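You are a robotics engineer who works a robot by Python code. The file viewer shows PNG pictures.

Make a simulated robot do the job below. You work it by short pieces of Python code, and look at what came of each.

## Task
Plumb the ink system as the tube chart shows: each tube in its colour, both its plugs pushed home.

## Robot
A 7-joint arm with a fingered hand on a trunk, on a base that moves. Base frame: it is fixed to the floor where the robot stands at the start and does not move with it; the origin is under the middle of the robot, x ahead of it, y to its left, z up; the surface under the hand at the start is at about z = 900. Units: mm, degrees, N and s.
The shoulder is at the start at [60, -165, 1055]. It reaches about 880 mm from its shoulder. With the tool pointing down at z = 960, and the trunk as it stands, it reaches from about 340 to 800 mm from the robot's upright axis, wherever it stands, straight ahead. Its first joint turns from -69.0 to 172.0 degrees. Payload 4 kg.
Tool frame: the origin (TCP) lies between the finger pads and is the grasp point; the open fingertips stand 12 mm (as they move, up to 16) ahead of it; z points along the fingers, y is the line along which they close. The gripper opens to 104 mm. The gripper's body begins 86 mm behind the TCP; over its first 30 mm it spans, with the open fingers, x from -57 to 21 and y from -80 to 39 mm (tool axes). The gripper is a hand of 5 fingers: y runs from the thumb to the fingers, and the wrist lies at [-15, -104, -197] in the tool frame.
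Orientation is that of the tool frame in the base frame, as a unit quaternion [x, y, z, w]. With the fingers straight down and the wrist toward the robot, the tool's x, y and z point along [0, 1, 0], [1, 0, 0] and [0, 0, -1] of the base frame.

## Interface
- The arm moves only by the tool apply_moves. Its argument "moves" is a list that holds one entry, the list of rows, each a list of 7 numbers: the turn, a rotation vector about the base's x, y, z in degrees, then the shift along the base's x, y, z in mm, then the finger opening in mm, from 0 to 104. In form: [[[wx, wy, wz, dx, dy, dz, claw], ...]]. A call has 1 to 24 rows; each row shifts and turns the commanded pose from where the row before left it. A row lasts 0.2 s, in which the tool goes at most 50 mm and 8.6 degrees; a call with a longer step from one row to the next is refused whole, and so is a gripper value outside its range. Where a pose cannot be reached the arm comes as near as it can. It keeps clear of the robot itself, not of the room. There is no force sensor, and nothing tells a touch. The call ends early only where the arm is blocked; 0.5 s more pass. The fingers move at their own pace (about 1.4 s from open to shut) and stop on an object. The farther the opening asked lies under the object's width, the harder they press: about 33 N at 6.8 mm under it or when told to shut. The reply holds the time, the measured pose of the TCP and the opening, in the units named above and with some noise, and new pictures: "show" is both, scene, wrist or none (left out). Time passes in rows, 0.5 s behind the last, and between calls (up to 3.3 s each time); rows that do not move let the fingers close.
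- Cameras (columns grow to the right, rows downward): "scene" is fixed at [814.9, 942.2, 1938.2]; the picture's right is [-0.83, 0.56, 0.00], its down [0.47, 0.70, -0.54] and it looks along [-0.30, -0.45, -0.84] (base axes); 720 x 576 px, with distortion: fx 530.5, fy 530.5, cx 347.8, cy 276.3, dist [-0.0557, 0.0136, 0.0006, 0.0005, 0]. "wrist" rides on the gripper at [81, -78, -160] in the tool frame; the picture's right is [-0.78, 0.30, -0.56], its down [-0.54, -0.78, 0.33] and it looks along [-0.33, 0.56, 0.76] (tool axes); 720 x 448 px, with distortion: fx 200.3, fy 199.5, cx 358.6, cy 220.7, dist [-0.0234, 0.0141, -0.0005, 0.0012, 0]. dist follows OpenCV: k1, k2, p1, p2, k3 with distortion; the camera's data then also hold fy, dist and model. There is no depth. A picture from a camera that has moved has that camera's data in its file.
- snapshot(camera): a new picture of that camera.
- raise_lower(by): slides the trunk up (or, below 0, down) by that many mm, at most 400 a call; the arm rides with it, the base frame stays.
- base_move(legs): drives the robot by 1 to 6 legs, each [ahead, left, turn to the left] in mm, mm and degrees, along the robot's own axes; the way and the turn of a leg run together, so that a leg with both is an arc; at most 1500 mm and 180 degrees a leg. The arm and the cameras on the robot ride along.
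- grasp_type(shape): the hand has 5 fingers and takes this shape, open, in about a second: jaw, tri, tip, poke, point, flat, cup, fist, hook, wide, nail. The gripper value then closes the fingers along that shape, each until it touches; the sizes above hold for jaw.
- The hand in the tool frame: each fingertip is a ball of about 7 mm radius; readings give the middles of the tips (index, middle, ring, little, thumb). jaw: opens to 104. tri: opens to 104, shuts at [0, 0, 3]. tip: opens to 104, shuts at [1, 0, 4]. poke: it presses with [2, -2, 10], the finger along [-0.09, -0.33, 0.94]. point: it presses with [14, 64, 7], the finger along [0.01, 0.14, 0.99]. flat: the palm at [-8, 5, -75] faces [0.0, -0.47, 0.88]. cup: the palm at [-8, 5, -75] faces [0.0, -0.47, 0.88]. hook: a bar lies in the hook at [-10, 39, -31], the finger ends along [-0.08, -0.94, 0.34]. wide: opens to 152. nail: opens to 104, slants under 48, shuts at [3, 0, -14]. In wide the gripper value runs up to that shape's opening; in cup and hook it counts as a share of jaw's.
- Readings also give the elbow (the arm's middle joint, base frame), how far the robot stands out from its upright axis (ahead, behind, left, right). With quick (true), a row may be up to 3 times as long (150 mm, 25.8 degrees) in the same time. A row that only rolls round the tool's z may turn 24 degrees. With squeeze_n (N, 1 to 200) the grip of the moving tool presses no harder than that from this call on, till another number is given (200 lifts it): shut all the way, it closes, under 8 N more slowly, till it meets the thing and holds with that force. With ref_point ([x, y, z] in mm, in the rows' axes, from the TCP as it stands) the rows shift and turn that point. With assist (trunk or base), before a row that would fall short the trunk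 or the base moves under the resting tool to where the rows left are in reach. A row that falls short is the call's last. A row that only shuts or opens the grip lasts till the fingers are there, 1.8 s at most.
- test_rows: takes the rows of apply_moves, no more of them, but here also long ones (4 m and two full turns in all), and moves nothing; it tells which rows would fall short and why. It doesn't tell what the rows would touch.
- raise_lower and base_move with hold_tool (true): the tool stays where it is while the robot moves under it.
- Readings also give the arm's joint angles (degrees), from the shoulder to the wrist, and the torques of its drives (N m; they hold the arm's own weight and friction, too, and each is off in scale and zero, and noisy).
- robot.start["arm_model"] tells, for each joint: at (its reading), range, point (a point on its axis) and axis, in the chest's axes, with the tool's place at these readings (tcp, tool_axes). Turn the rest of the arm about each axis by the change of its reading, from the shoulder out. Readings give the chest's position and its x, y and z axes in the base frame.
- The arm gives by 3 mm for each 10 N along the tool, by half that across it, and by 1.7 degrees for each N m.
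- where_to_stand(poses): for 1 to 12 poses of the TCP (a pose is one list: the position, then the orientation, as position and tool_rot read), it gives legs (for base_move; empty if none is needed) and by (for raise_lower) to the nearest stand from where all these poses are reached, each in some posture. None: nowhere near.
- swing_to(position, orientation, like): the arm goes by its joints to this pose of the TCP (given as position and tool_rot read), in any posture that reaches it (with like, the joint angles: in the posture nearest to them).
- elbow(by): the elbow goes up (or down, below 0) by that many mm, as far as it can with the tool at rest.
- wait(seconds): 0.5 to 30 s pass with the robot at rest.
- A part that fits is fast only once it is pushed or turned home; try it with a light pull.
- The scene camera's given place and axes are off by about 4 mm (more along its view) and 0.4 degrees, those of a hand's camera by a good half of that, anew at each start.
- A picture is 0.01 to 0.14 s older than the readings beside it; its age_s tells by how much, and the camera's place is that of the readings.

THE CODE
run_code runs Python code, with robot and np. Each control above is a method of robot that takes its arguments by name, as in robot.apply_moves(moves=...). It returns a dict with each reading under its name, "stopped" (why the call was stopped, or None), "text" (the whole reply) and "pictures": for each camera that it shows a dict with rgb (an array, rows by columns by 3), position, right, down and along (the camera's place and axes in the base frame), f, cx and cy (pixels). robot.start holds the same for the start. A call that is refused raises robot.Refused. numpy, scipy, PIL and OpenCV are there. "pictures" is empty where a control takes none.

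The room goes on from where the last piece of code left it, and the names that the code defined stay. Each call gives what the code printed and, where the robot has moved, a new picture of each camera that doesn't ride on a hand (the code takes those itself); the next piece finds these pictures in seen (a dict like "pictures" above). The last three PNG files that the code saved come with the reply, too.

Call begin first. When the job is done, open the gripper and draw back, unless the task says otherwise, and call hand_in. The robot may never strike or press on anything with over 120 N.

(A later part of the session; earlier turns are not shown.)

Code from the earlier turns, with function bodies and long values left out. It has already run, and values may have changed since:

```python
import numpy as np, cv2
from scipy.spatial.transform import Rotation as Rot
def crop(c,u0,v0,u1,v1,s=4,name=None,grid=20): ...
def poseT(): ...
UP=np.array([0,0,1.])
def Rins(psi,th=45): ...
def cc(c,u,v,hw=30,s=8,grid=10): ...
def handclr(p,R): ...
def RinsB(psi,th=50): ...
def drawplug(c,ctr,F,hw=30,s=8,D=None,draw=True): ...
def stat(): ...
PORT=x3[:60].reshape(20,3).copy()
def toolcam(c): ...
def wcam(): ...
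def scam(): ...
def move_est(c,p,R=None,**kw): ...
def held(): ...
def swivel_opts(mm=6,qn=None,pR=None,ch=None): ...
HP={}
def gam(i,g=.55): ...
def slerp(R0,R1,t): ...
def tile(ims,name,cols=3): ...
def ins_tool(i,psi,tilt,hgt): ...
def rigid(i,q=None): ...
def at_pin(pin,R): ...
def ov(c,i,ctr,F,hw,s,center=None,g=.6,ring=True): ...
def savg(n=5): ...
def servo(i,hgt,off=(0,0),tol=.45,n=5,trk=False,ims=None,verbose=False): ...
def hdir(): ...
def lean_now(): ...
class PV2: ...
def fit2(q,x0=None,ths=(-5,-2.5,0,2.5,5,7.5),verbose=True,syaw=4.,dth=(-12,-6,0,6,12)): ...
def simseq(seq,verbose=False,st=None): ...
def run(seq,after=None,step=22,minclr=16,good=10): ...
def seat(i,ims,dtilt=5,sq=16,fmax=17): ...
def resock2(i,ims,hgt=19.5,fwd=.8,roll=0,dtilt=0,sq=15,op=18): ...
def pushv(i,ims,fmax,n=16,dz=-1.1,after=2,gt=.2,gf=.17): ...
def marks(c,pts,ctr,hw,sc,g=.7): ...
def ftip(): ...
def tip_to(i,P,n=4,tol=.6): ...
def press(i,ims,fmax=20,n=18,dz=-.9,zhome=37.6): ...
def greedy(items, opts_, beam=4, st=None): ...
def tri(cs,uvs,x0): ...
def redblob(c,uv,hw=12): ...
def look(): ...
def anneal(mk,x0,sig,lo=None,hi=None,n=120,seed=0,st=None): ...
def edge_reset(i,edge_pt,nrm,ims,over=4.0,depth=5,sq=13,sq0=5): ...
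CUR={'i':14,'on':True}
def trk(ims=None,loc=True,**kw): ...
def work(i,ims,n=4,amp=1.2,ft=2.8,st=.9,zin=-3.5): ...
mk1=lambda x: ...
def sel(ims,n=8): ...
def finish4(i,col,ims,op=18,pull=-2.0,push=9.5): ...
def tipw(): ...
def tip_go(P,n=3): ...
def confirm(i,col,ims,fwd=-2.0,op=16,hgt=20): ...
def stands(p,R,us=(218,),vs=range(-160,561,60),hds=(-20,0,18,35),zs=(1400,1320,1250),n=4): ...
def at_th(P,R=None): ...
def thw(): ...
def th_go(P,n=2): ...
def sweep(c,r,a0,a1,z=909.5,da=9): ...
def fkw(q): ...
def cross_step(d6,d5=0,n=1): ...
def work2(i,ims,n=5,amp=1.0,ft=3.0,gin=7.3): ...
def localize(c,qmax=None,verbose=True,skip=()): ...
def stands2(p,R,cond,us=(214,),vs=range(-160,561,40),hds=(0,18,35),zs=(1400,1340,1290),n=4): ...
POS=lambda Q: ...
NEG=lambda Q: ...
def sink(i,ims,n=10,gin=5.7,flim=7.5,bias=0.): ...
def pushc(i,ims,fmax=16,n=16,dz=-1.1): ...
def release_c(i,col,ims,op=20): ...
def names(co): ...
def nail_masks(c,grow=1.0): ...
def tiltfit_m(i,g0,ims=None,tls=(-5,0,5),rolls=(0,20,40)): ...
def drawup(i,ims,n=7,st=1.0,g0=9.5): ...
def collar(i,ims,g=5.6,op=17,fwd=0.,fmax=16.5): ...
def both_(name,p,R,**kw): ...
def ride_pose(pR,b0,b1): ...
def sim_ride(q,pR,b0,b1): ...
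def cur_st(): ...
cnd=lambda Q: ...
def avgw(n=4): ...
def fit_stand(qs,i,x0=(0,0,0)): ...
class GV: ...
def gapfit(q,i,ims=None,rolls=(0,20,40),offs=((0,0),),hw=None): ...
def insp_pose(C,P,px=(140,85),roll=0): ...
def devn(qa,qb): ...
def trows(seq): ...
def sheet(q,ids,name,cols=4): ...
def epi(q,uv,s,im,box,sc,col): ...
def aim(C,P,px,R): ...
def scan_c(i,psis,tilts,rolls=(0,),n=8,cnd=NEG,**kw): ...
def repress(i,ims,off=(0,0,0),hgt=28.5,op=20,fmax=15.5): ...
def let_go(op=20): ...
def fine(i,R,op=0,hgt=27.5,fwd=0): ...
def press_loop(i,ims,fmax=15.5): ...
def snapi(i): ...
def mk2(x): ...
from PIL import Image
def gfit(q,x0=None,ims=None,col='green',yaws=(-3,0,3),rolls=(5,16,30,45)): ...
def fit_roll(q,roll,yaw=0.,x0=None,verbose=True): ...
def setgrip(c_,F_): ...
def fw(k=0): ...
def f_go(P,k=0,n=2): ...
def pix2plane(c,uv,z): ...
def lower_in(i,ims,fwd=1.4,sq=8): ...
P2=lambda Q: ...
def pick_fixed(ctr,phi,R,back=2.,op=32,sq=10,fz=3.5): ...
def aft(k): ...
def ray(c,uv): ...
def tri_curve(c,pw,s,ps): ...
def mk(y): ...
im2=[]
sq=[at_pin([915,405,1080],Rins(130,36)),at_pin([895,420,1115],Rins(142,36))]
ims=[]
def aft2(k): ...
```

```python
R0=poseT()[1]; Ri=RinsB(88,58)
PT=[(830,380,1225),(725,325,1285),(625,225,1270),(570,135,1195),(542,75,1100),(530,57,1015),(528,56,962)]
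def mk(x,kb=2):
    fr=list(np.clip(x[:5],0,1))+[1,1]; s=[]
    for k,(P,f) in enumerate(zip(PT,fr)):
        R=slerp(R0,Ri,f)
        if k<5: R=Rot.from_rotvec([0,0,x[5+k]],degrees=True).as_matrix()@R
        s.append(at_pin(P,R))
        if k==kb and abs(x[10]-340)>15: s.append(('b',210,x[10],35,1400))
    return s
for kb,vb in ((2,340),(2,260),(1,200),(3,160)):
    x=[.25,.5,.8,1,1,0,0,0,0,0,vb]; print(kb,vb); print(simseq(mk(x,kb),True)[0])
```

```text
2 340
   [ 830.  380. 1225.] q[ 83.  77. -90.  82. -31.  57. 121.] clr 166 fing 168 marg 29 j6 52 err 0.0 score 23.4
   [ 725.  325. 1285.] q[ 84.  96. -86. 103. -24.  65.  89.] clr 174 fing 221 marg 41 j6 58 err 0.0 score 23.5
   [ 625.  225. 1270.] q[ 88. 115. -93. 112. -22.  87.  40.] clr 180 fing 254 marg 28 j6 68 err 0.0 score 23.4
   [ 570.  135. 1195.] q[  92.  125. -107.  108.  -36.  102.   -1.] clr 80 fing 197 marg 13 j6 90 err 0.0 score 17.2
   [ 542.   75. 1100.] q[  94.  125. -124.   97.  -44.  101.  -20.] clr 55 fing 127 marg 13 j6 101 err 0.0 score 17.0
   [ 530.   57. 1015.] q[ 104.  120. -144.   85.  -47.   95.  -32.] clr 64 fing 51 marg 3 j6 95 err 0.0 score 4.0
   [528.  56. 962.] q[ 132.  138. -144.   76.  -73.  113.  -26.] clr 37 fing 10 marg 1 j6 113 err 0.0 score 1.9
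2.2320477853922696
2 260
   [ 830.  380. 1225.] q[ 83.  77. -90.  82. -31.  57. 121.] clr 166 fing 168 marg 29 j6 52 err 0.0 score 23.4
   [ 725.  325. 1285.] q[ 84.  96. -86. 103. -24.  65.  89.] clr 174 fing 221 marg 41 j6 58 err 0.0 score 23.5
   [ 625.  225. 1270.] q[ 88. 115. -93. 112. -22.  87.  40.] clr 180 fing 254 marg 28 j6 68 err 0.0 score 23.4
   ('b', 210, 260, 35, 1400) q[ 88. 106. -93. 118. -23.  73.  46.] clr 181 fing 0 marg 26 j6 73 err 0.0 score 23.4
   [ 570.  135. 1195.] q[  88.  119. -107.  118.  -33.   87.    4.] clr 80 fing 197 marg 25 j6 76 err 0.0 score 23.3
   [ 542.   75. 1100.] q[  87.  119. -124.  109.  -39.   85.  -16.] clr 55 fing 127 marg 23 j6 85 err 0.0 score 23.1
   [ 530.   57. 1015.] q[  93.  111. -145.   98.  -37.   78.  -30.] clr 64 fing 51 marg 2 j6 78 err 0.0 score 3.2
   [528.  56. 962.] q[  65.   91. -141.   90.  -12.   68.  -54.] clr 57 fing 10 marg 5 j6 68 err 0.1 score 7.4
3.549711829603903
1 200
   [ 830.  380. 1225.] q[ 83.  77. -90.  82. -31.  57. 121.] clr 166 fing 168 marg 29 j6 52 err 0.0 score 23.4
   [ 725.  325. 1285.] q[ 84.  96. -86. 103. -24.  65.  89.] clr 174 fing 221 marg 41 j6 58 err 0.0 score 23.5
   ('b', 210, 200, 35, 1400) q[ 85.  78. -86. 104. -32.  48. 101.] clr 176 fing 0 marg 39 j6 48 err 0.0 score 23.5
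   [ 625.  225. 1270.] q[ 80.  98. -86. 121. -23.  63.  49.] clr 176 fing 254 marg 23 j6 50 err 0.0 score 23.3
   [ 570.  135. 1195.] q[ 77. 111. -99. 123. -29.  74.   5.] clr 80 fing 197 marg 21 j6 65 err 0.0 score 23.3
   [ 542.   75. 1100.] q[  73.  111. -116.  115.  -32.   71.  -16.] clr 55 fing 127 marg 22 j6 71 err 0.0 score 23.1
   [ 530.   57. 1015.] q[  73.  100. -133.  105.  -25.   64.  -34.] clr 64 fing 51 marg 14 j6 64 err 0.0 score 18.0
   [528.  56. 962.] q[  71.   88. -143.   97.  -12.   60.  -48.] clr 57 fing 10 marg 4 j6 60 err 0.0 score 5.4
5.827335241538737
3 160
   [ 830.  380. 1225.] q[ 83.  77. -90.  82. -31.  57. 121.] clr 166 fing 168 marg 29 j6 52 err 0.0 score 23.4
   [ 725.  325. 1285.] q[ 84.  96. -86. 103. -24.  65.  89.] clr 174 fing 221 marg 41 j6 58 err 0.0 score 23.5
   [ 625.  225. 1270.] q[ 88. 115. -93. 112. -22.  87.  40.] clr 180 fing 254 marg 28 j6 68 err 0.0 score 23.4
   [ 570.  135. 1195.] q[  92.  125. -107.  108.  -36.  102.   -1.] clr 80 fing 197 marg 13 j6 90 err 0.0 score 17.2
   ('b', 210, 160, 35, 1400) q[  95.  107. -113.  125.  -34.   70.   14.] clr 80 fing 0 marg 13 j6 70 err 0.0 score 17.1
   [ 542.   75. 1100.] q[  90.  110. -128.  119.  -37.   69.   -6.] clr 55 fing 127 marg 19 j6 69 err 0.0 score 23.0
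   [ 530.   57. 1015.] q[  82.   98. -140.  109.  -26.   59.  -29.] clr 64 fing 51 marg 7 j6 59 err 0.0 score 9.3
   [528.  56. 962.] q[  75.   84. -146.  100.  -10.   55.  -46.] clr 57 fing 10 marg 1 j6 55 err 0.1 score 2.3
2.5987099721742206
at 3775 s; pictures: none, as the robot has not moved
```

```python
st0=cur_st(); opts=swivel_opts(); print([(round(d),q_.round().tolist()) for d,q_ in opts[::3]])
def mk(x,kb=1):
    fr=list(np.clip(x[:5],0,1))+[1,1]; s=[]
    for k,(P,f) in enumerate(zip(PT,fr)):
        R=slerp(R0,Ri,f)
        if k<5: R=Rot.from_rotvec([0,0,x[5+k]],degrees=True).as_matrix()@R
        s.append(at_pin(P,R))
        if k==kb: s.append(('b',x[11],x[10],35,1400))
    return s
res=[]
for dz,q_ in [(0,st0[0])]+opts[::3]:
    if dz>0: continue
    for kb in (1,2,3):
        for ub,vb in ((210,200),(160,200),(160,140),(130,220),(160,260)):
            x=[.25,.5,.8,1,1,0,0,0,0,0,vb,ub]; sc,st=simseq(mk(x,kb),st=(q_,st0[1],st0[2])); res.append((sc,round(dz),kb,ub,vb,st[0].round().tolist()))
res.sort(key=lambda t:-t[0])
for r in res[:14]: print(r)
```

```text
[(-176, [40.0, 26.0, 18.0, 61.0, -124.0, 97.0, 158.0]), (-163, [38.0, 34.0, 4.0, 61.0, -108.0, 88.0, 162.0]), (-138, [39.0, 43.0, -13.0, 61.0, -93.0, 79.0, 163.0]), (-103, [44.0, 51.0, -32.0, 61.0, -78.0, 70.0, 163.0]), (-60, [55.0, 58.0, -56.0, 61.0, -61.0, 61.0, 159.0]), (-15, [71.0, 61.0, -86.0, 61.0, -42.0, 54.0, 152.0]), (42, [93.0, 57.0, -126.0, 61.0, -12.0, 48.0, 138.0])]
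(np.float64(23.697379237122902), -60, 1, 130, 220, [11.0, 85.0, -71.0, 81.0, -18.0, 74.0, -40.0])
(np.float64(23.6798627924512), -60, 2, 130, 220, [27.0, 85.0, -90.0, 81.0, -16.0, 74.0, -41.0])
(np.float64(23.671859574460427), -60, 1, 160, 260, [23.0, 88.0, -93.0, 82.0, -13.0, 74.0, -49.0])
(np.float64(23.66685703710512), -60, 3, 130, 220, [40.0, 85.0, -104.0, 81.0, -14.0, 73.0, -43.0])
(np.float64(23.66397881303167), -15, 1, 130, 220, [43.0, 85.0, -108.0, 81.0, -13.0, 73.0, -43.0])
(np.float64(23.657534239905406), -60, 2, 160, 260, [35.0, 88.0, -105.0, 82.0, -12.0, 74.0, -50.0])
(np.float64(23.646027962768848), -60, 3, 160, 260, [43.0, 88.0, -114.0, 82.0, -12.0, 74.0, -50.0])
(np.float64(23.632229775907238), -15, 1, 160, 200, [45.0, 86.0, -111.0, 89.0, -14.0, 67.0, -43.0])
(np.float64(23.631789924662087), -60, 1, 160, 200, [13.0, 86.0, -77.0, 89.0, -17.0, 67.0, -41.0])
(np.float64(23.631502244388447), -60, 2, 160, 200, [28.0, 86.0, -93.0, 89.0, -15.0, 67.0, -42.0])
(np.float64(23.63129552120462), -60, 3, 160, 200, [40.0, 86.0, -106.0, 89.0, -14.0, 67.0, -43.0])
(np.float64(23.60367150064019), -15, 2, 130, 220, [54.0, 84.0, -120.0, 81.0, -12.0, 73.0, -44.0])
(np.float64(23.59974821175815), 0, 1, 160, 140, [51.0, 83.0, -113.0, 94.0, -15.0, 60.0, -37.0])
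(np.float64(23.59968133970187), -15, 1, 160, 140, [37.0, 83.0, -97.0, 94.0, -17.0, 60.0, -35.0])
at 3775 s; pictures: none, as the robot has not moved
```

```python
for fr in ([.35,.7,.95,1,1],[.45,.85,1,1,1]):
  for kb,ub,vb in ((2,150,140),(3,150,140),(2,120,160)):
    x=fr+[0,0,0,0,0,vb,ub]; print(fr,kb,ub,vb); sc=simseq(mk(x,kb),True)[0]
for f in (0,.35,.45,.7,.85,1):
    R=slerp(R0,Ri,f); print(f,'stem',(R@HP['F'][:,0]).round(2),'z',R[:,2].round(2),'y',R[:,1].round(2))
```

```text
[0.35, 0.7, 0.95, 1, 1] 2 150 140
   [ 830.  380. 1225.] q[ 79.  77. -87.  80. -27.  61. 104.] clr 166 fing 166 marg 30 j6 53 err 0.0 score 23.4
   [ 725.  325. 1285.] q[ 79.  93. -81.  99. -21.  75.  59.] clr 172 fing 220 marg 40 j6 62 err 0.0 score 23.5
   [ 625.  225. 1270.] q[ 80. 112. -87. 111. -23.  91.  18.] clr 172 fing 260 marg 24 j6 77 err 0.0 score 23.3
   ('b', 150, 140, 35, 1400) q[ 81.  81. -84. 106. -27.  69.  34.] clr 172 fing 0 marg 24 j6 69 err 0.0 score 23.3
   [ 570.  135. 1195.] q[ 73.  96. -92. 114. -27.  70.  10.] clr 80 fing 197 marg 30 j6 69 err 0.0 score 23.4
   [ 542.   75. 1100.] q[  65.   98. -104.  110.  -26.   67.  -11.] clr 55 fing 127 marg 30 j6 67 err 0.0 score 23.2
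   [ 530.   57. 1015.] q[  59.   90. -113.  100.  -20.   63.  -28.] clr 64 fing 51 marg 34 j6 63 err 0.0 score 23.3
   [528.  56. 962.] q[  55.   82. -117.   92.  -14.   61.  -37.] clr 57 fing 10 marg 30 j6 61 err 0.0 score 23.2
[0.35, 0.7, 0.95, 1, 1] 3 150 140
   [ 830.  380. 1225.] q[ 79.  77. -87.  80. -27.  61. 104.] clr 166 fing 166 marg 30 j6 53 err 0.0 score 23.4
   [ 725.  325. 1285.] q[ 79.  93. -81.  99. -21.  75.  59.] clr 172 fing 220 marg 40 j6 62 err 0.0 score 23.5
   [ 625.  225. 1270.] q[ 80. 112. -87. 111. -23.  91.  18.] clr 172 fing 260 marg 24 j6 77 err 0.0 score 23.3
   [ 570.  135. 1195.] q[  79.  123. -102.  108.  -32.   97.   -8.] clr 80 fing 197 marg 18 j6 92 err 0.0 score 22.4
   ('b', 150, 140, 35, 1400) q[  82.   96. -100.  114.  -28.   71.   11.] clr 80 fing 0 marg 18 j6 71 err 0.0 score 22.4
   [ 542.   75. 1100.] q[  75.   99. -112.  110.  -28.   68.  -10.] clr 55 fing 127 marg 30 j6 68 err 0.0 score 23.2
   [ 530.   57. 1015.] q[  69.   90. -123.  100.  -20.   63.  -28.] clr 64 fing 51 marg 24 j6 63 err 0.0 score 23.2
   [528.  56. 962.] q[  63.   81. -126.   92.  -11.   61.  -39.] clr 57 fing 10 marg 21 j6 61 err 0.0 score 23.1
[0.35, 0.7, 0.95, 1, 1] 2 120 160
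   [ 830.  380. 1225.] q[ 79.  77. -87.  80. -27.  61. 104.] clr 166 fing 166 marg 30 j6 53 err 0.0 score 23.4
   [ 725.  325. 1285.] q[ 79.  93. -81.  99. -21.  75.  59.] clr 172 fing 220 marg 40 j6 62 err 0.0 score 23.5
   [ 625.  225. 1270.] q[ 80. 112. -87. 111. -23.  91.  18.] clr 172 fing 260 marg 24 j6 77 err 0.0 score 23.3
   ('b', 120, 160, 35, 1400) q[ 82.  81. -84.  99. -26.  75.  31.] clr 172 fing 0 marg 24 j6 75 err 0.0 score 23.3
   [ 570.  135. 1195.] q[ 73.  95. -91. 107. -26.  76.   8.] clr 80 fing 197 marg 37 j6 75 err 0.0 score 23.5
   [ 542.   75. 1100.] q[  65.   97. -103.  103.  -25.   73.  -13.] clr 55 fing 127 marg 37 j6 73 err 0.0 score 23.2
   [ 530.   57. 1015.] q[  59.   89. -112.   93.  -19.   69.  -28.] clr 64 fing 51 marg 35 j6 69 err 0.0 score 23.3
   [528.  56. 962.] q[  54.   81. -115.   85.  -13.   67.  -37.] clr 57 fing 10 marg 32 j6 67 err 0.0 score 23.2
[0.45, 0.85, 1, 1, 1] 2 150 140
   [ 830.  380. 1225.] q[ 76.  75. -83.  77. -25.  66.  88.] clr 165 fing 165 marg 31 j6 53 err 0.0 score 23.4
   [ 725.  325. 1285.] q[ 75.  90. -77.  96. -22.  82.  40.] clr 170 fing 220 marg 33 j6 67 err 0.3 score 23.1
   [ 625.  225. 1270.] q[ 75. 112. -83. 110. -23.  92.  10.] clr 168 fing 262 marg 23 j6 84 err 0.0 score 23.3
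   ('b', 150, 140, 35, 1400) q[ 76.  80. -78. 105. -29.  72.  28.] clr 168 fing 0 marg 23 j6 72 err 0.0 score 23.3
   [ 570.  135. 1195.] q[ 67.  96. -86. 114. -26.  70.   9.] clr 80 fing 197 marg 30 j6 70 err 0.0 score 23.4
   [ 542.   75. 1100.] q[ 59.  98. -99. 110. -25.  67. -12.] clr 55 fing 127 marg 30 j6 67 err 0.0 score 23.2
   [ 530.   57. 1015.] q[  53.   90. -107.  100.  -20.   63.  -28.] clr 64 fing 51 marg 37 j6 63 err 0.0 score 23.3
   [528.  56. 962.] q[  49.   82. -110.   92.  -15.   61.  -36.] clr 57 fing 10 marg 37 j6 61 err 0.0 score 23.2
[0.45, 0.85, 1, 1, 1] 3 150 140
   [ 830.  380. 1225.] q[ 76.  75. -83.  77. -25.  66.  88.] clr 165 fing 165 marg 31 j6 53 err 0.0 score 23.4
   [ 725.  325. 1285.] q[ 75.  90. -77.  96. -22.  82.  40.] clr 170 fing 220 marg 33 j6 67 err 0.3 score 23.1
   [ 625.  225. 1270.] q[ 75. 112. -83. 110. -23.  92.  10.] clr 168 fing 262 marg 23 j6 84 err 0.0 score 23.3
   [ 570.  135. 1195.] q[ 72. 122. -99. 108. -30.  95. -11.] clr 80 fing 197 marg 20 j6 92 err 0.0 score 23.3
   ('b', 150, 140, 35, 1400) q[ 75.  96. -93. 114. -27.  70.  10.] clr 80 fing 0 marg 20 j6 70 err 0.0 score 23.3
   [ 542.   75. 1100.] q[  67.   98. -106.  110.  -26.   67.  -11.] clr 55 fing 127 marg 30 j6 67 err 0.0 score 23.2
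   [ 530.   57. 1015.] q[  61.   90. -115.  100.  -20.   63.  -28.] clr 64 fing 51 marg 32 j6 63 err 0.0 score 23.3
   [528.  56. 962.] q[  57.   82. -119.   92.  -13.   61.  -37.] clr 57 fing 10 marg 28 j6 61 err 0.0 score 23.1
[0.45, 0.85, 1, 1, 1] 2 120 160
   [ 830.  380. 1225.] q[ 76.  75. -83.  77. -25.  66.  88.] clr 165 fing 165 marg 31 j6 53 err 0.0 score 23.4
   [ 725.  325. 1285.] q[ 75.  90. -77.  96. -22.  82.  40.] clr 170 fing 220 marg 33 j6 67 err 0.3 score 23.1
   [ 625.  225. 1270.] q[ 75. 112. -83. 110. -23.  92.  10.] clr 168 fing 262 marg 23 j6 84 err 0.0 score 23.3
   ('b', 120, 160, 35, 1400) q[ 77.  80. -78.  98. -28.  78.  26.] clr 168 fing 0 marg 23 j6 78 err 0.0 score 23.3
   [ 570.  135. 1195.] q[ 67.  95. -86. 107. -26.  76.   7.] clr 80 fing 197 marg 37 j6 76 err 0.0 score 23.5
   [ 542.   75. 1100.] q[ 59.  97. -97. 103. -24.  73. -14.] clr 55 fing 127 marg 37 j6 73 err 0.0 score 23.2
   [ 530.   57. 1015.] q[  53.   89. -106.   93.  -19.   69.  -28.] clr 64 fing 51 marg 41 j6 69 err 0.0 score 23.4
   [528.  56. 962.] q[  49.   81. -109.   85.  -15.   68.  -36.] clr 57 fing 10 marg 38 j6 68 err 0.0 score 23.2
0 stem [-0.79  0.61  0.13] z [-0.47  0.36 -0.81] y [ 0.61  0.79 -0.01]
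0.35 stem [-0.94  0.12 -0.32] z [-0.15  0.43 -0.89] y [-0.04  0.9   0.44]
0.45 stem [-0.88  0.   -0.48] z [-0.07  0.49 -0.87] y [-0.26  0.83  0.49]
0.7 stem [-0.55 -0.16 -0.82] z [ 0.06  0.66 -0.75] y [-0.74  0.53  0.41]
0.85 stem [-0.28 -0.15 -0.95] z [ 0.07  0.76 -0.64] y [-0.93  0.29  0.24]
1 stem [ 0.   -0.06 -1.  ] z [ 0.03  0.85 -0.53] y [-1.    0.03  0.  ]
at 3775 s; pictures: none, as the robot has not moved
```

```python
PT=[(835,385,1243),(700,345,1298),(600,262,1288),(560,150,1222),(542,78,1120),(530,57,1015),(528,56,962)]
seq=mk([.3,.6,.88,1,1,0,0,0,0,0,155,130],2); sc=simseq(seq,True)[0]; ims=[]
def aft2(k):
    ims.append(cc(wcam(),350,260,70,3)); ims.append(crop(scam(),200,200,380,380,2.5 if False else 3)); return held()
if sc>15: print(run(seq[:3],aft2,step=24))
trk(ims); tile(ims,'a.png',4)
```

```text
[ 835.  385. 1243.] q[ 83.  76. -88.  80. -30.  60. 115.] clr 166 fing 169 marg 30 j6 53 err 0.0 score 23.4
   [ 700.  345. 1298.] q[ 84.  95. -84. 107. -23.  66.  78.] clr 174 fing 235 marg 37 j6 60 err 0.0 score 23.5
   [ 600.  262. 1288.] q[ 87. 114. -89. 119. -22.  84.  35.] clr 174 fing 270 marg 25 j6 68 err 0.0 score 23.3
   ('b', 130, 155, 35, 1400) q[ 87.  80. -88. 107. -25.  64.  46.] clr 174 fing 0 marg 25 j6 64 err 0.0 score 23.3
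   [ 560.  150. 1222.] q[ 80.  96. -93. 113. -27.  73.  15.] clr 88 fing 228 marg 31 j6 65 err 0.0 score 23.4
   [ 542.   78. 1120.] q[  73.   99. -106.  107.  -27.   73.   -8.] clr 47 fing 145 marg 31 j6 73 err 0.0 score 22.4
   [ 530.   57. 1015.] q[  65.   89. -119.   96.  -19.   67.  -28.] clr 57 fing 51 marg 28 j6 67 err 0.0 score 23.2
   [528.  56. 962.] q[  60.   81. -122.   87.  -12.   65.  -38.] clr 57 fing 10 marg 25 j6 65 err 0.0 score 23.1
t 3781.5 tcp [ 601.49  276.41 1281.5 ] q [ 83. 114. -84. 121. -20.  83.  37.] elb [ 438.  -86. 1402.] open 7.0 clr [174. 277.] chest [ 214.  338. 1386.]
True
  fit2 [(79, -5.0, 79), (74, -2.5, 73), (68, 0.0, 71), (65, 2.5, 73), (64, 5.0, 77), (59, 7.5, 84)]
  grip: along 3.9 shallow 6.1 theta 69.0 yaw 0.1 off flats 28
     tip [25.19 -1.72  0.73]
at 3782 s; pictures: scene, a.png
```

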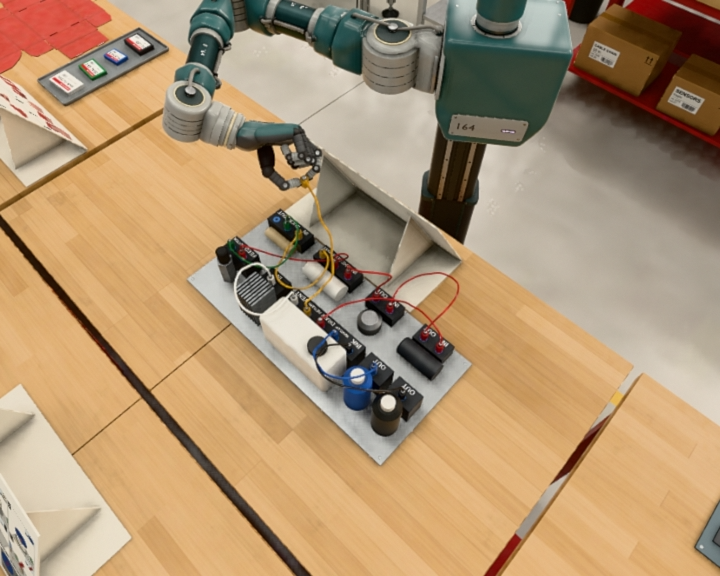

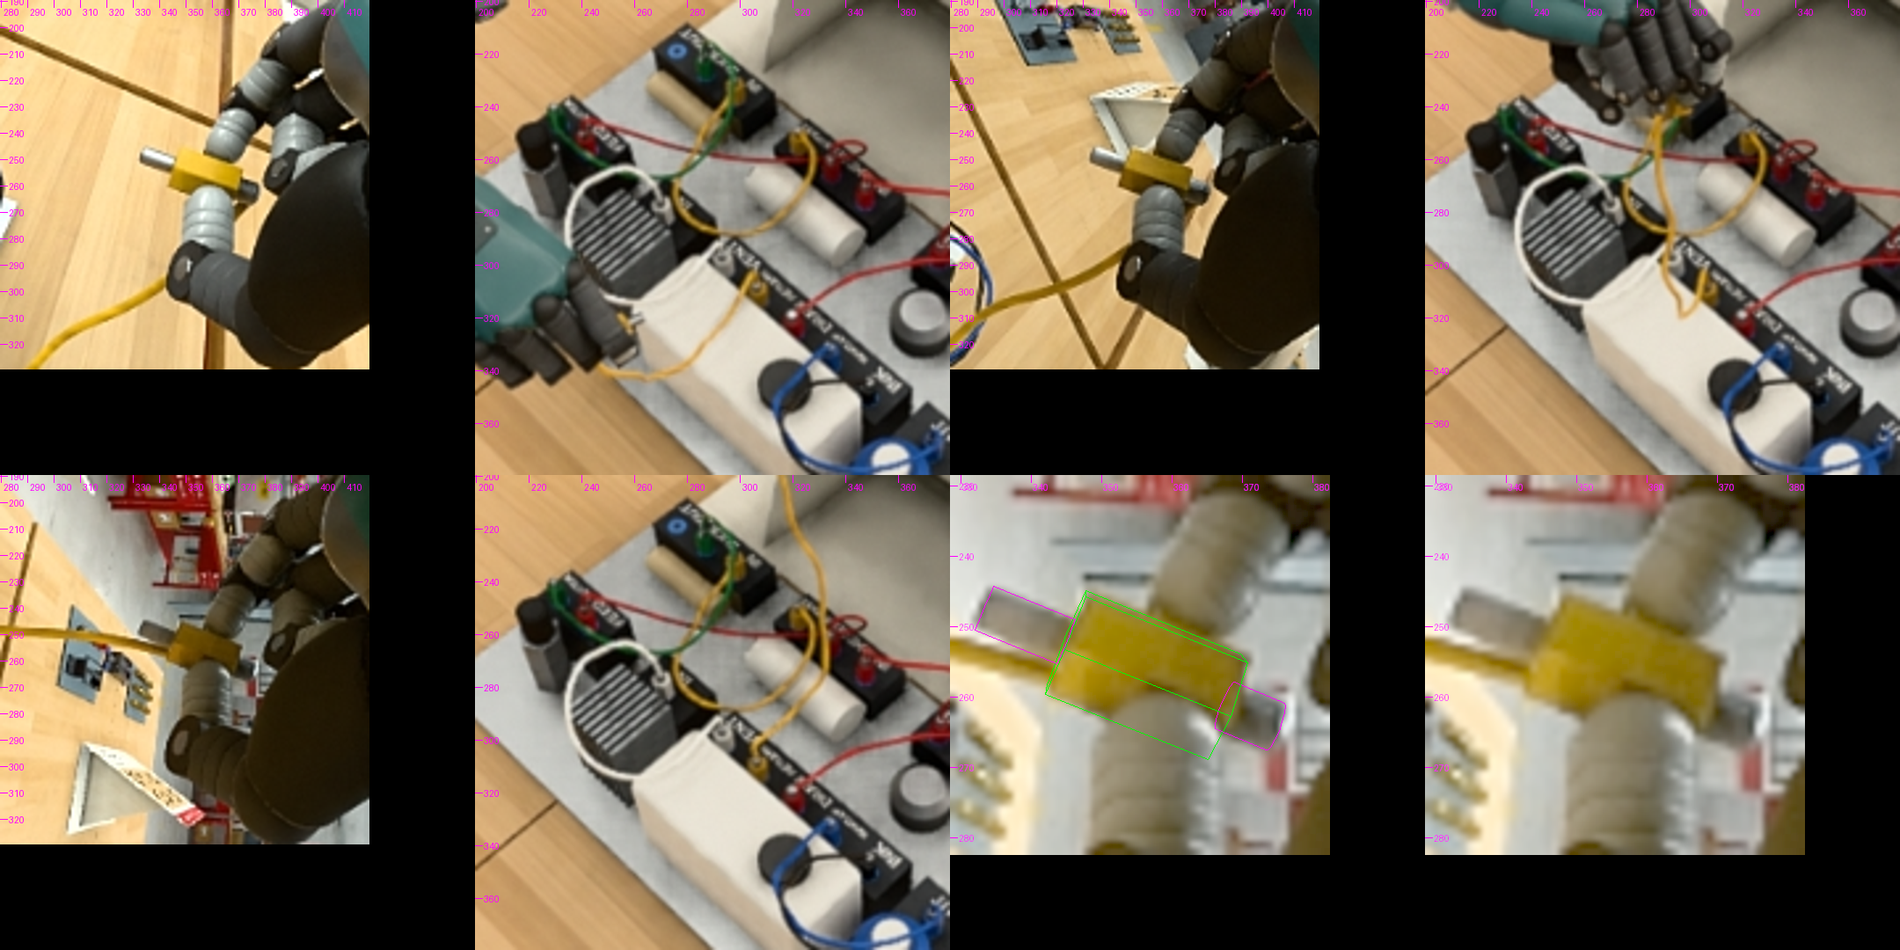

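```python
seq[3]=('b',130,160,35,1390); ims=[]
print(run(seq[3:7],aft2,step=24)); q=trk(ims); tile(ims,'a.png',4); Image.fromarray(q['rgb']).resize((1440,896),Image.LANCZOS).save('b.png')
```

```text
t 3792.9 tcp [ 531.21   70.96 1009.9 ] q [  53.   90. -106.   97.  -20.   66.  -28.] elb [ 482. -212. 1384.] open 7.1 clr [67. 51.] chest [ 137.  156. 1400.]
True
  fit2 [(77, -5.0, 57), (72, -2.5, 54), (68, 0.0, 55), (62, 2.5, 59), (57, 5.0, 60), (52, 7.5, 65)]
  grip: along 3.3 shallow 5.0 theta 71.1 yaw -1.4 off flats -27
     tip [25.49 -2.44 -1.29]
at 3793 s; pictures: scene, a.png, b.png
```

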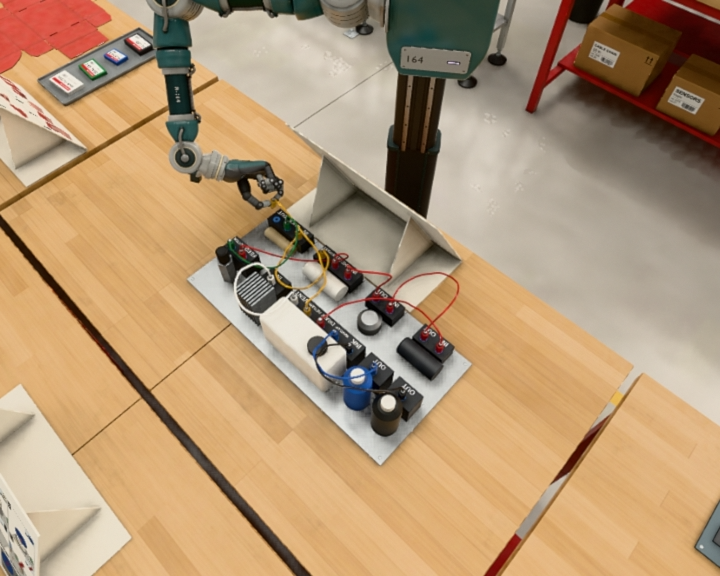

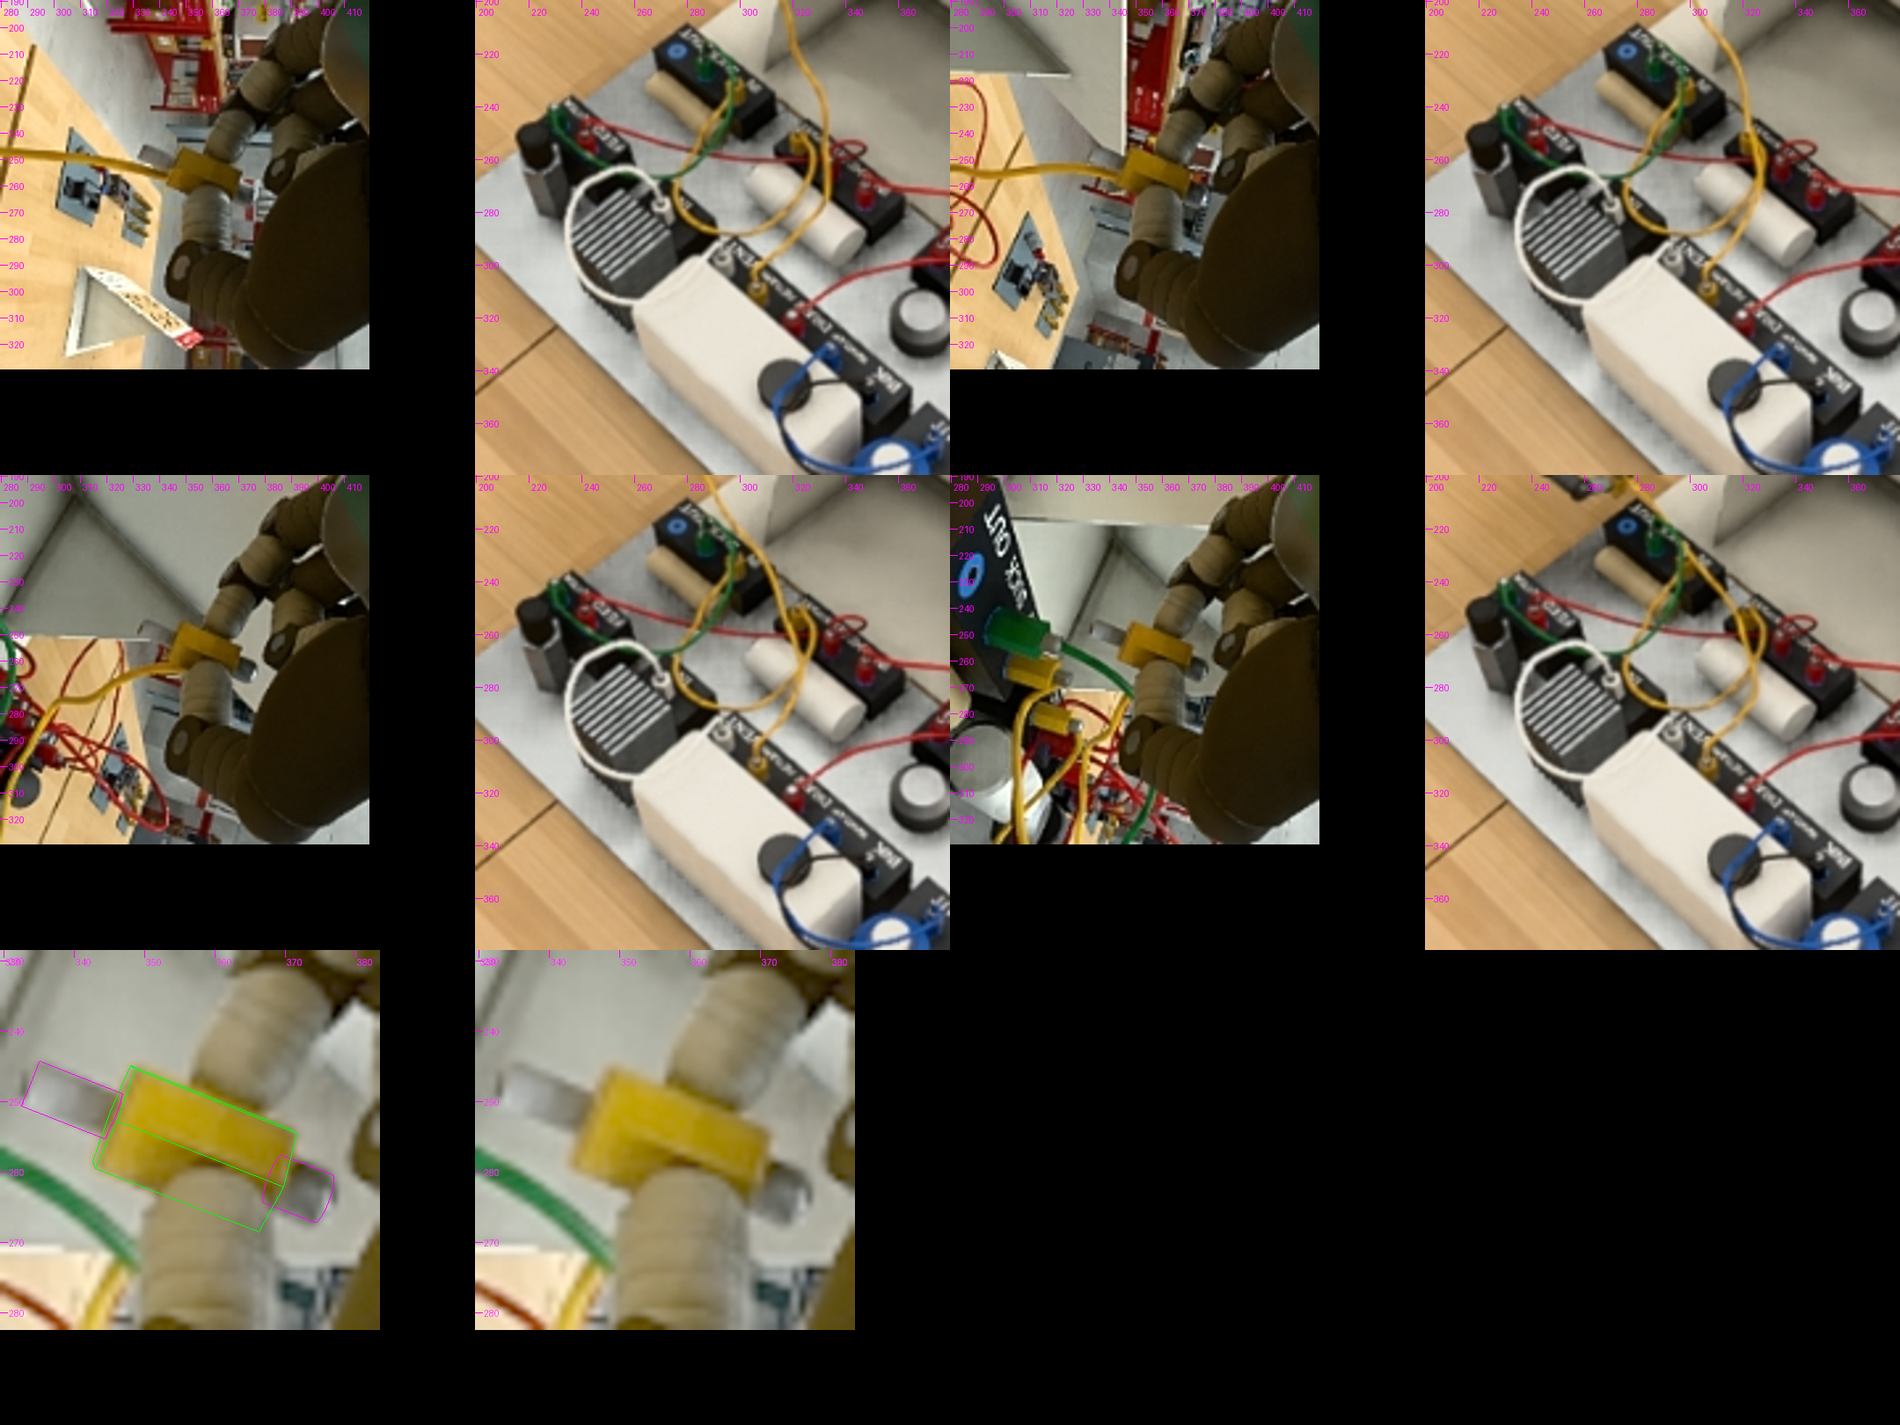

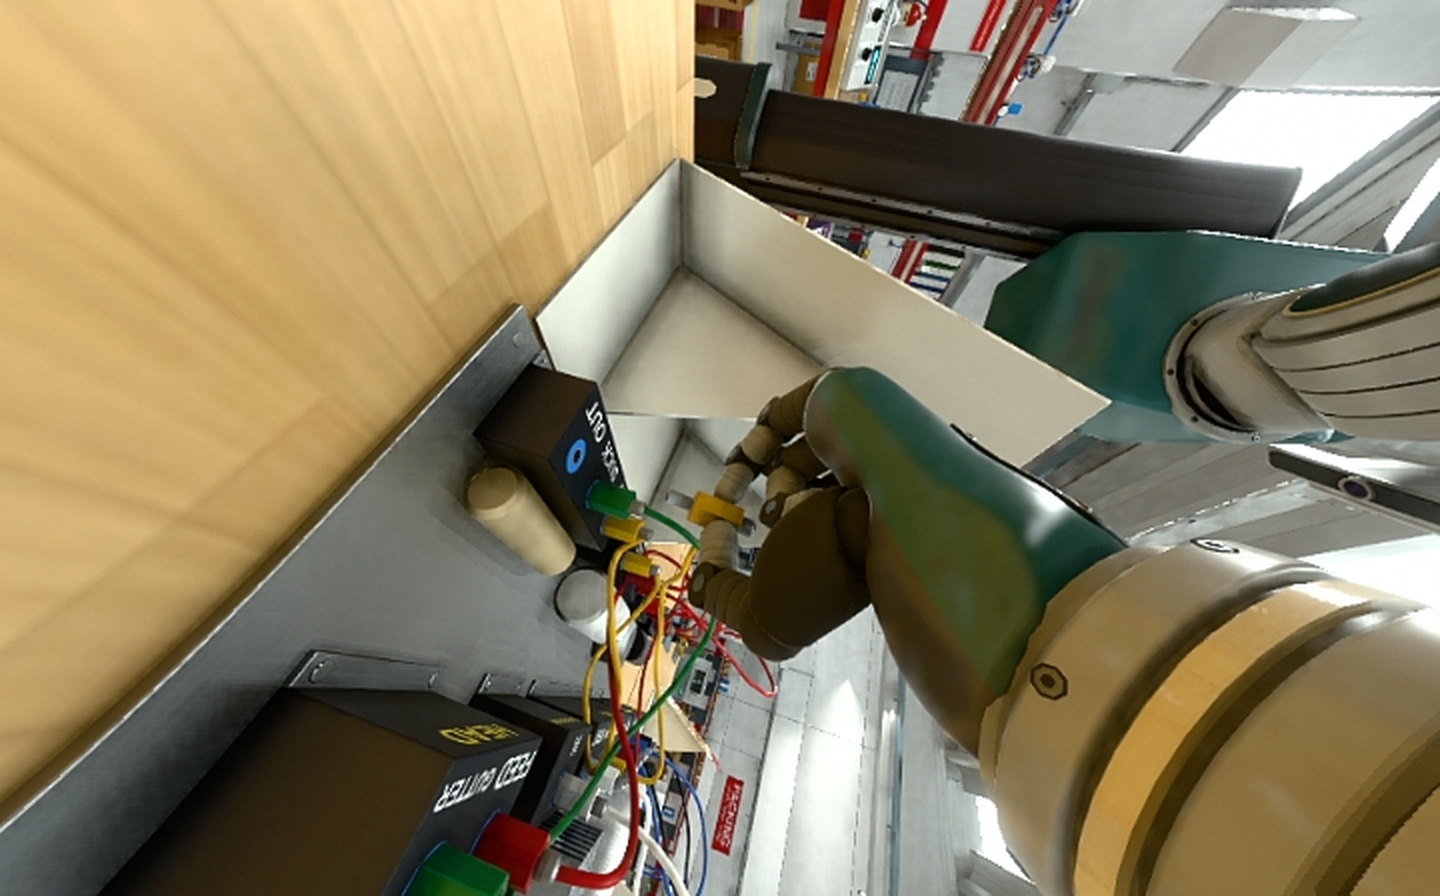

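```python
p,R=ins_tool(19,88,65,12); a,b=handclr(p,R); p2,R2=ins_tool(19,88,65,-6); a2,b2=handclr(p2,R2); print(a.min(),b.min(),a2.min(),b2.min()); print(simseq([(p,R),(p2,R2)],True)[0])
move_est(q,p+[0,0,6],R); ims=[]; qa=avgw(2); o=fit2(qa); print(rigid(19,qa),lean_now()); stat()
ims+=[gam(drawplug(toolcam(qa),HP['c'],HP['F'],27,8),.55),gam(drawplug(toolcam(qa),HP['c'],HP['F'],27,8,draw=False),.55),ov(HP['ql'],19,HP['p']+HP['R']@HP['c'],HP['R']@HP['F'],36,7,center=PORT[19]+[0,0,22]),crop(scam(),250,190,350,320,4)]
tile(ims,'a.png',4)
```

```text
28.377881698753594 60.125691440841834 10.377881698753594 57.32202670826365
   [525.  54. 980.] q[  48.   83. -111.   87.   -9.   70.  -45.] clr 59 fing 28 marg 36 j6 70 err 0.1 score 23.2
   [525.  54. 962.] q[  47.   81. -111.   84.   -8.   70.  -47.] clr 41 fing 10 marg 36 j6 70 err 0.0 score 19.8
20.274054159799086
  fit2 [(78, -5.0, 54), (74, -2.5, 51), (69, 0.0, 52), (64, 2.5, 60), (59, 5.0, 62), (53, 7.5, 66)]
  grip: along 3.3 shallow 5.0 theta 72.0 yaw -1.1 off flats -29
     tip [25.71 -2.29 -1.64]
[-1.83  0.02 17.89] 6.701194507369388
t 3793.8 tcp [524.24  68.08 981.1 ] q [  48.   85. -109.   89.  -10.   70.  -44.] elb [ 497. -199. 1362.] open 7.1 clr [60. 34.] chest [ 137.  154. 1399.]
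at 3794 s; pictures: scene, a.png
```

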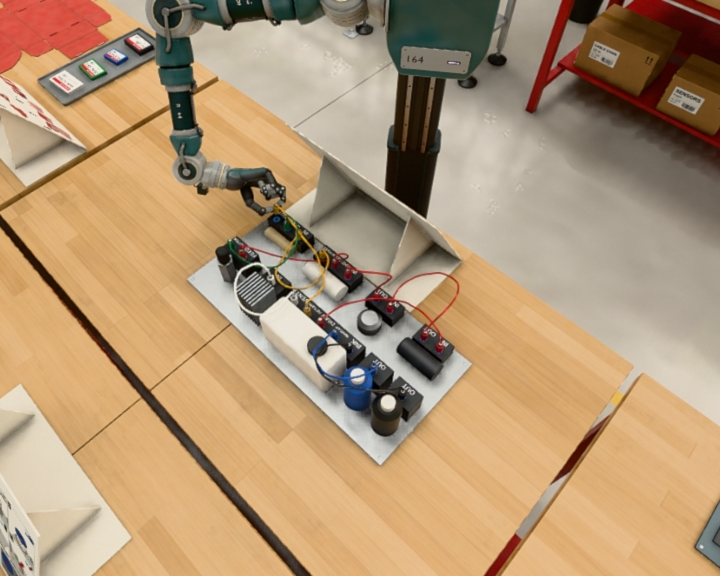

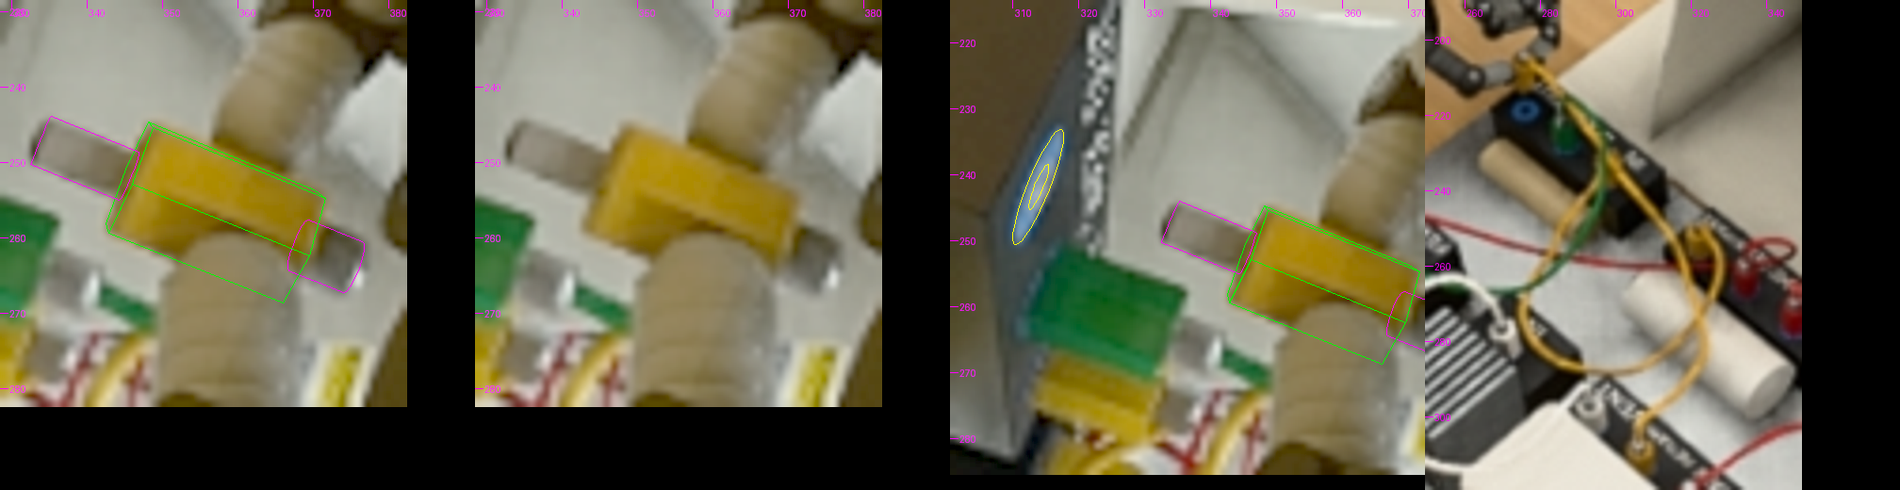

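```python
h=hdir(); y=np.cross(UP,h); print(servo(19,4.5,1.0*h[:2],verbose=True,n=4)); qa=avgw(4); fit2(qa); d=rigid(19,qa); print(d,lean_now())
print('kin vs loc',(HP['ql']['position']-qa['position']).round(1))
F0_=np.array([[0,0,-1.],[1,0,0],[0,-1,0]]).T
ims=[ov(HP['ql'],19,HP['p']+HP['R']@HP['c'],HP['R']@HP['F'],30,10,center=PORT[19]+[0,0,15]),ov(HP['ql'],18,PORT[18]+11*UP,Rot.from_rotvec([0,0,22.6],degrees=True).as_matrix()@F0_,30,10,center=PORT[19]+[0,0,15])]
s=savg(8); ims.append(ov(s,19,HP['p']+HP['R']@HP['c'],HP['R']@HP['F'],15,20,center=PORT[19]+[0,0,15],g=.7)); ims.append(ov(s,19,None,None,15,20,center=PORT[19]+[0,0,15],g=.7,ring=False))
tile(ims,'a.png',2)
```

```text
servo [-1.82  0.03 17.9 ]
   servo [-0.1   1.37  4.61]
True
  fit2 [(72, -5.0, 130), (67, -2.5, 134), (62, 0.0, 146), (56, 2.5, 146), (51, 5.0, 149), (47, 7.5, 158)]
  grip: along 3.3 shallow 6.8 theta 69.4 yaw -3.4 off flats -13
     tip [24.5  -3.19  1.07]
[0.93 4.31 4.57] 4.211487163897981
kin vs loc [-0.2  0.2  0.2]
at 3795 s; pictures: scene, a.png
```

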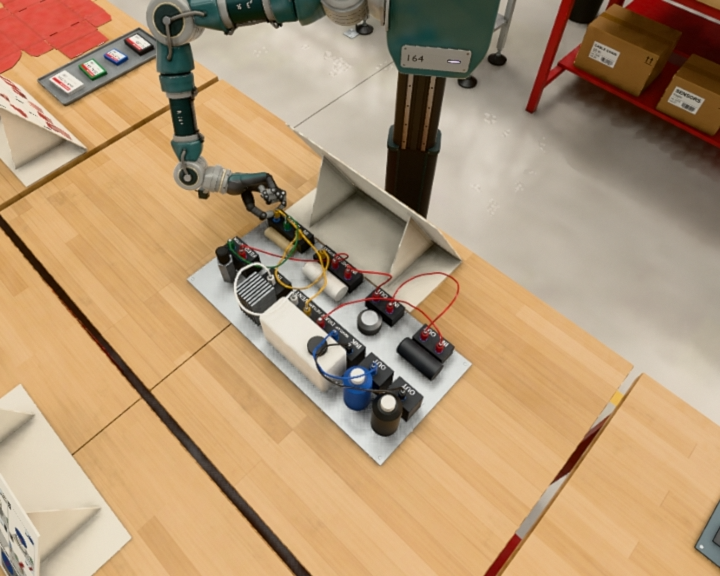

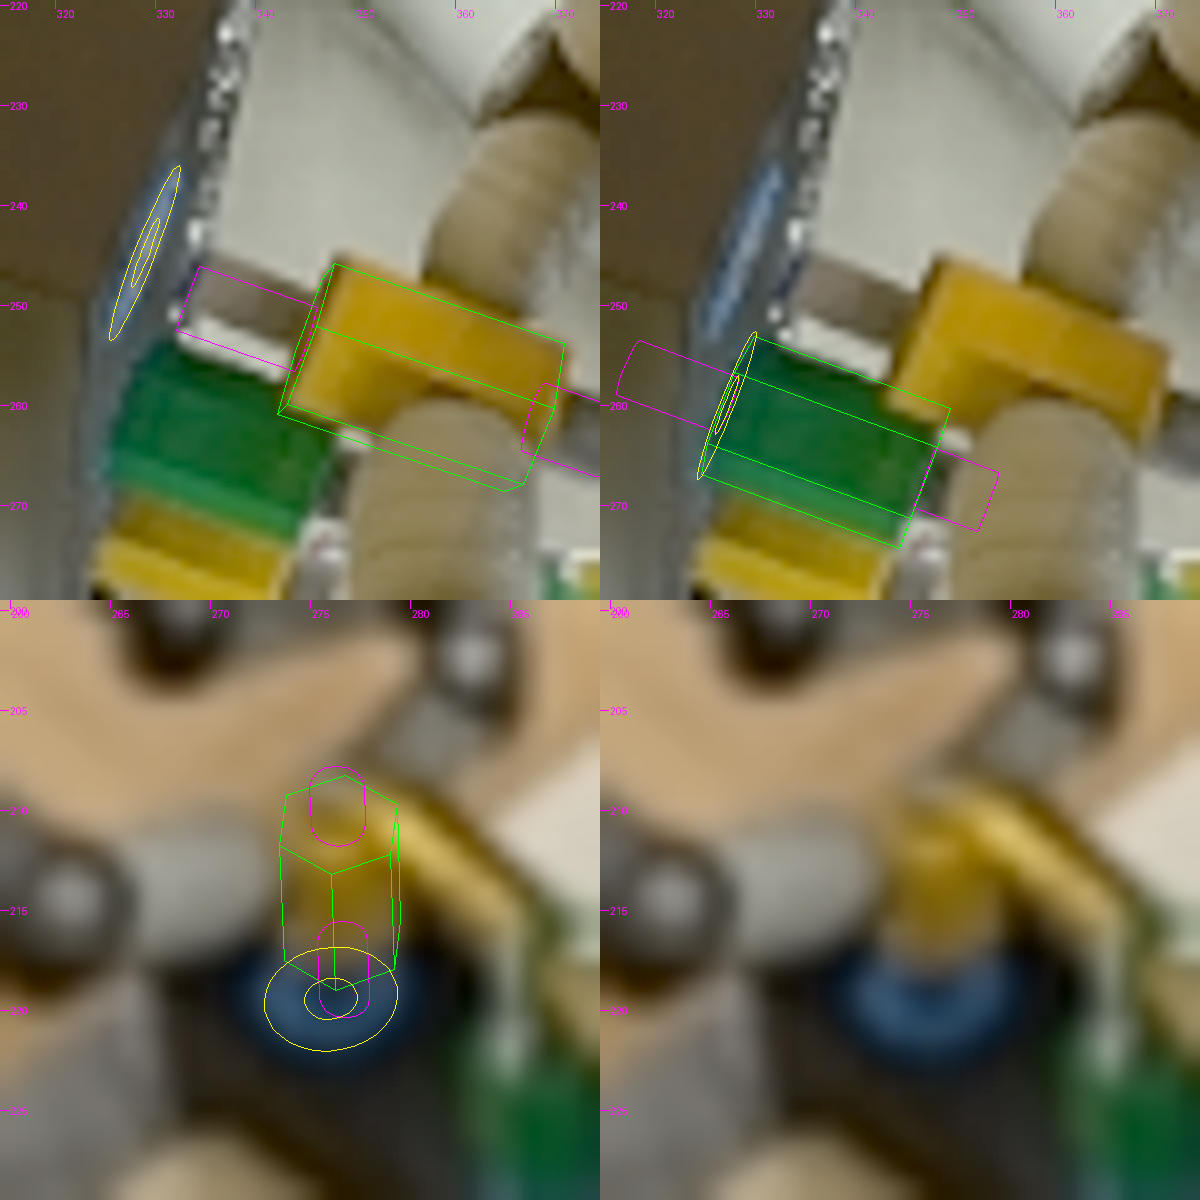

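```python
CUR['tube']=False; ims=[]
for yaw in (-1.1,):
  for r in (-4,2):
    c_,F_,e=fit_roll(qa,r,yaw,[4.8,-8.4,72]); setgrip(c_,F_); print(e,rigid(19,qa),lean_now()); ims.append(ov(HP['ql'],19,HP['p']+HP['R']@HP['c'],HP['R']@HP['F'],30,10,center=PORT[19]+[0,0,15]))
ims.append(ov(s,19,HP['p']+HP['R']@HP['c'],HP['R']@HP['F'],15,20,center=PORT[19]+[0,0,15],g=.7)); tile(ims,'a.png',3)
```

```text
grip: along 3.3 shallow 5.3 theta 71.6 yaw -1.1 off flats 26
    tip [25.53 -2.32 -1.21]
90.7463363097951 [-0.03  1.84  4.59] 6.386802036353926
  grip: along 3.3 shallow 5.1 theta 71.4 yaw -1.1 off flats -28
    tip [25.56 -2.32 -1.23]
89.63800793608657 [-0.03  1.81  4.57] 6.1446198594210335
at 3795 s; pictures: a.png
```

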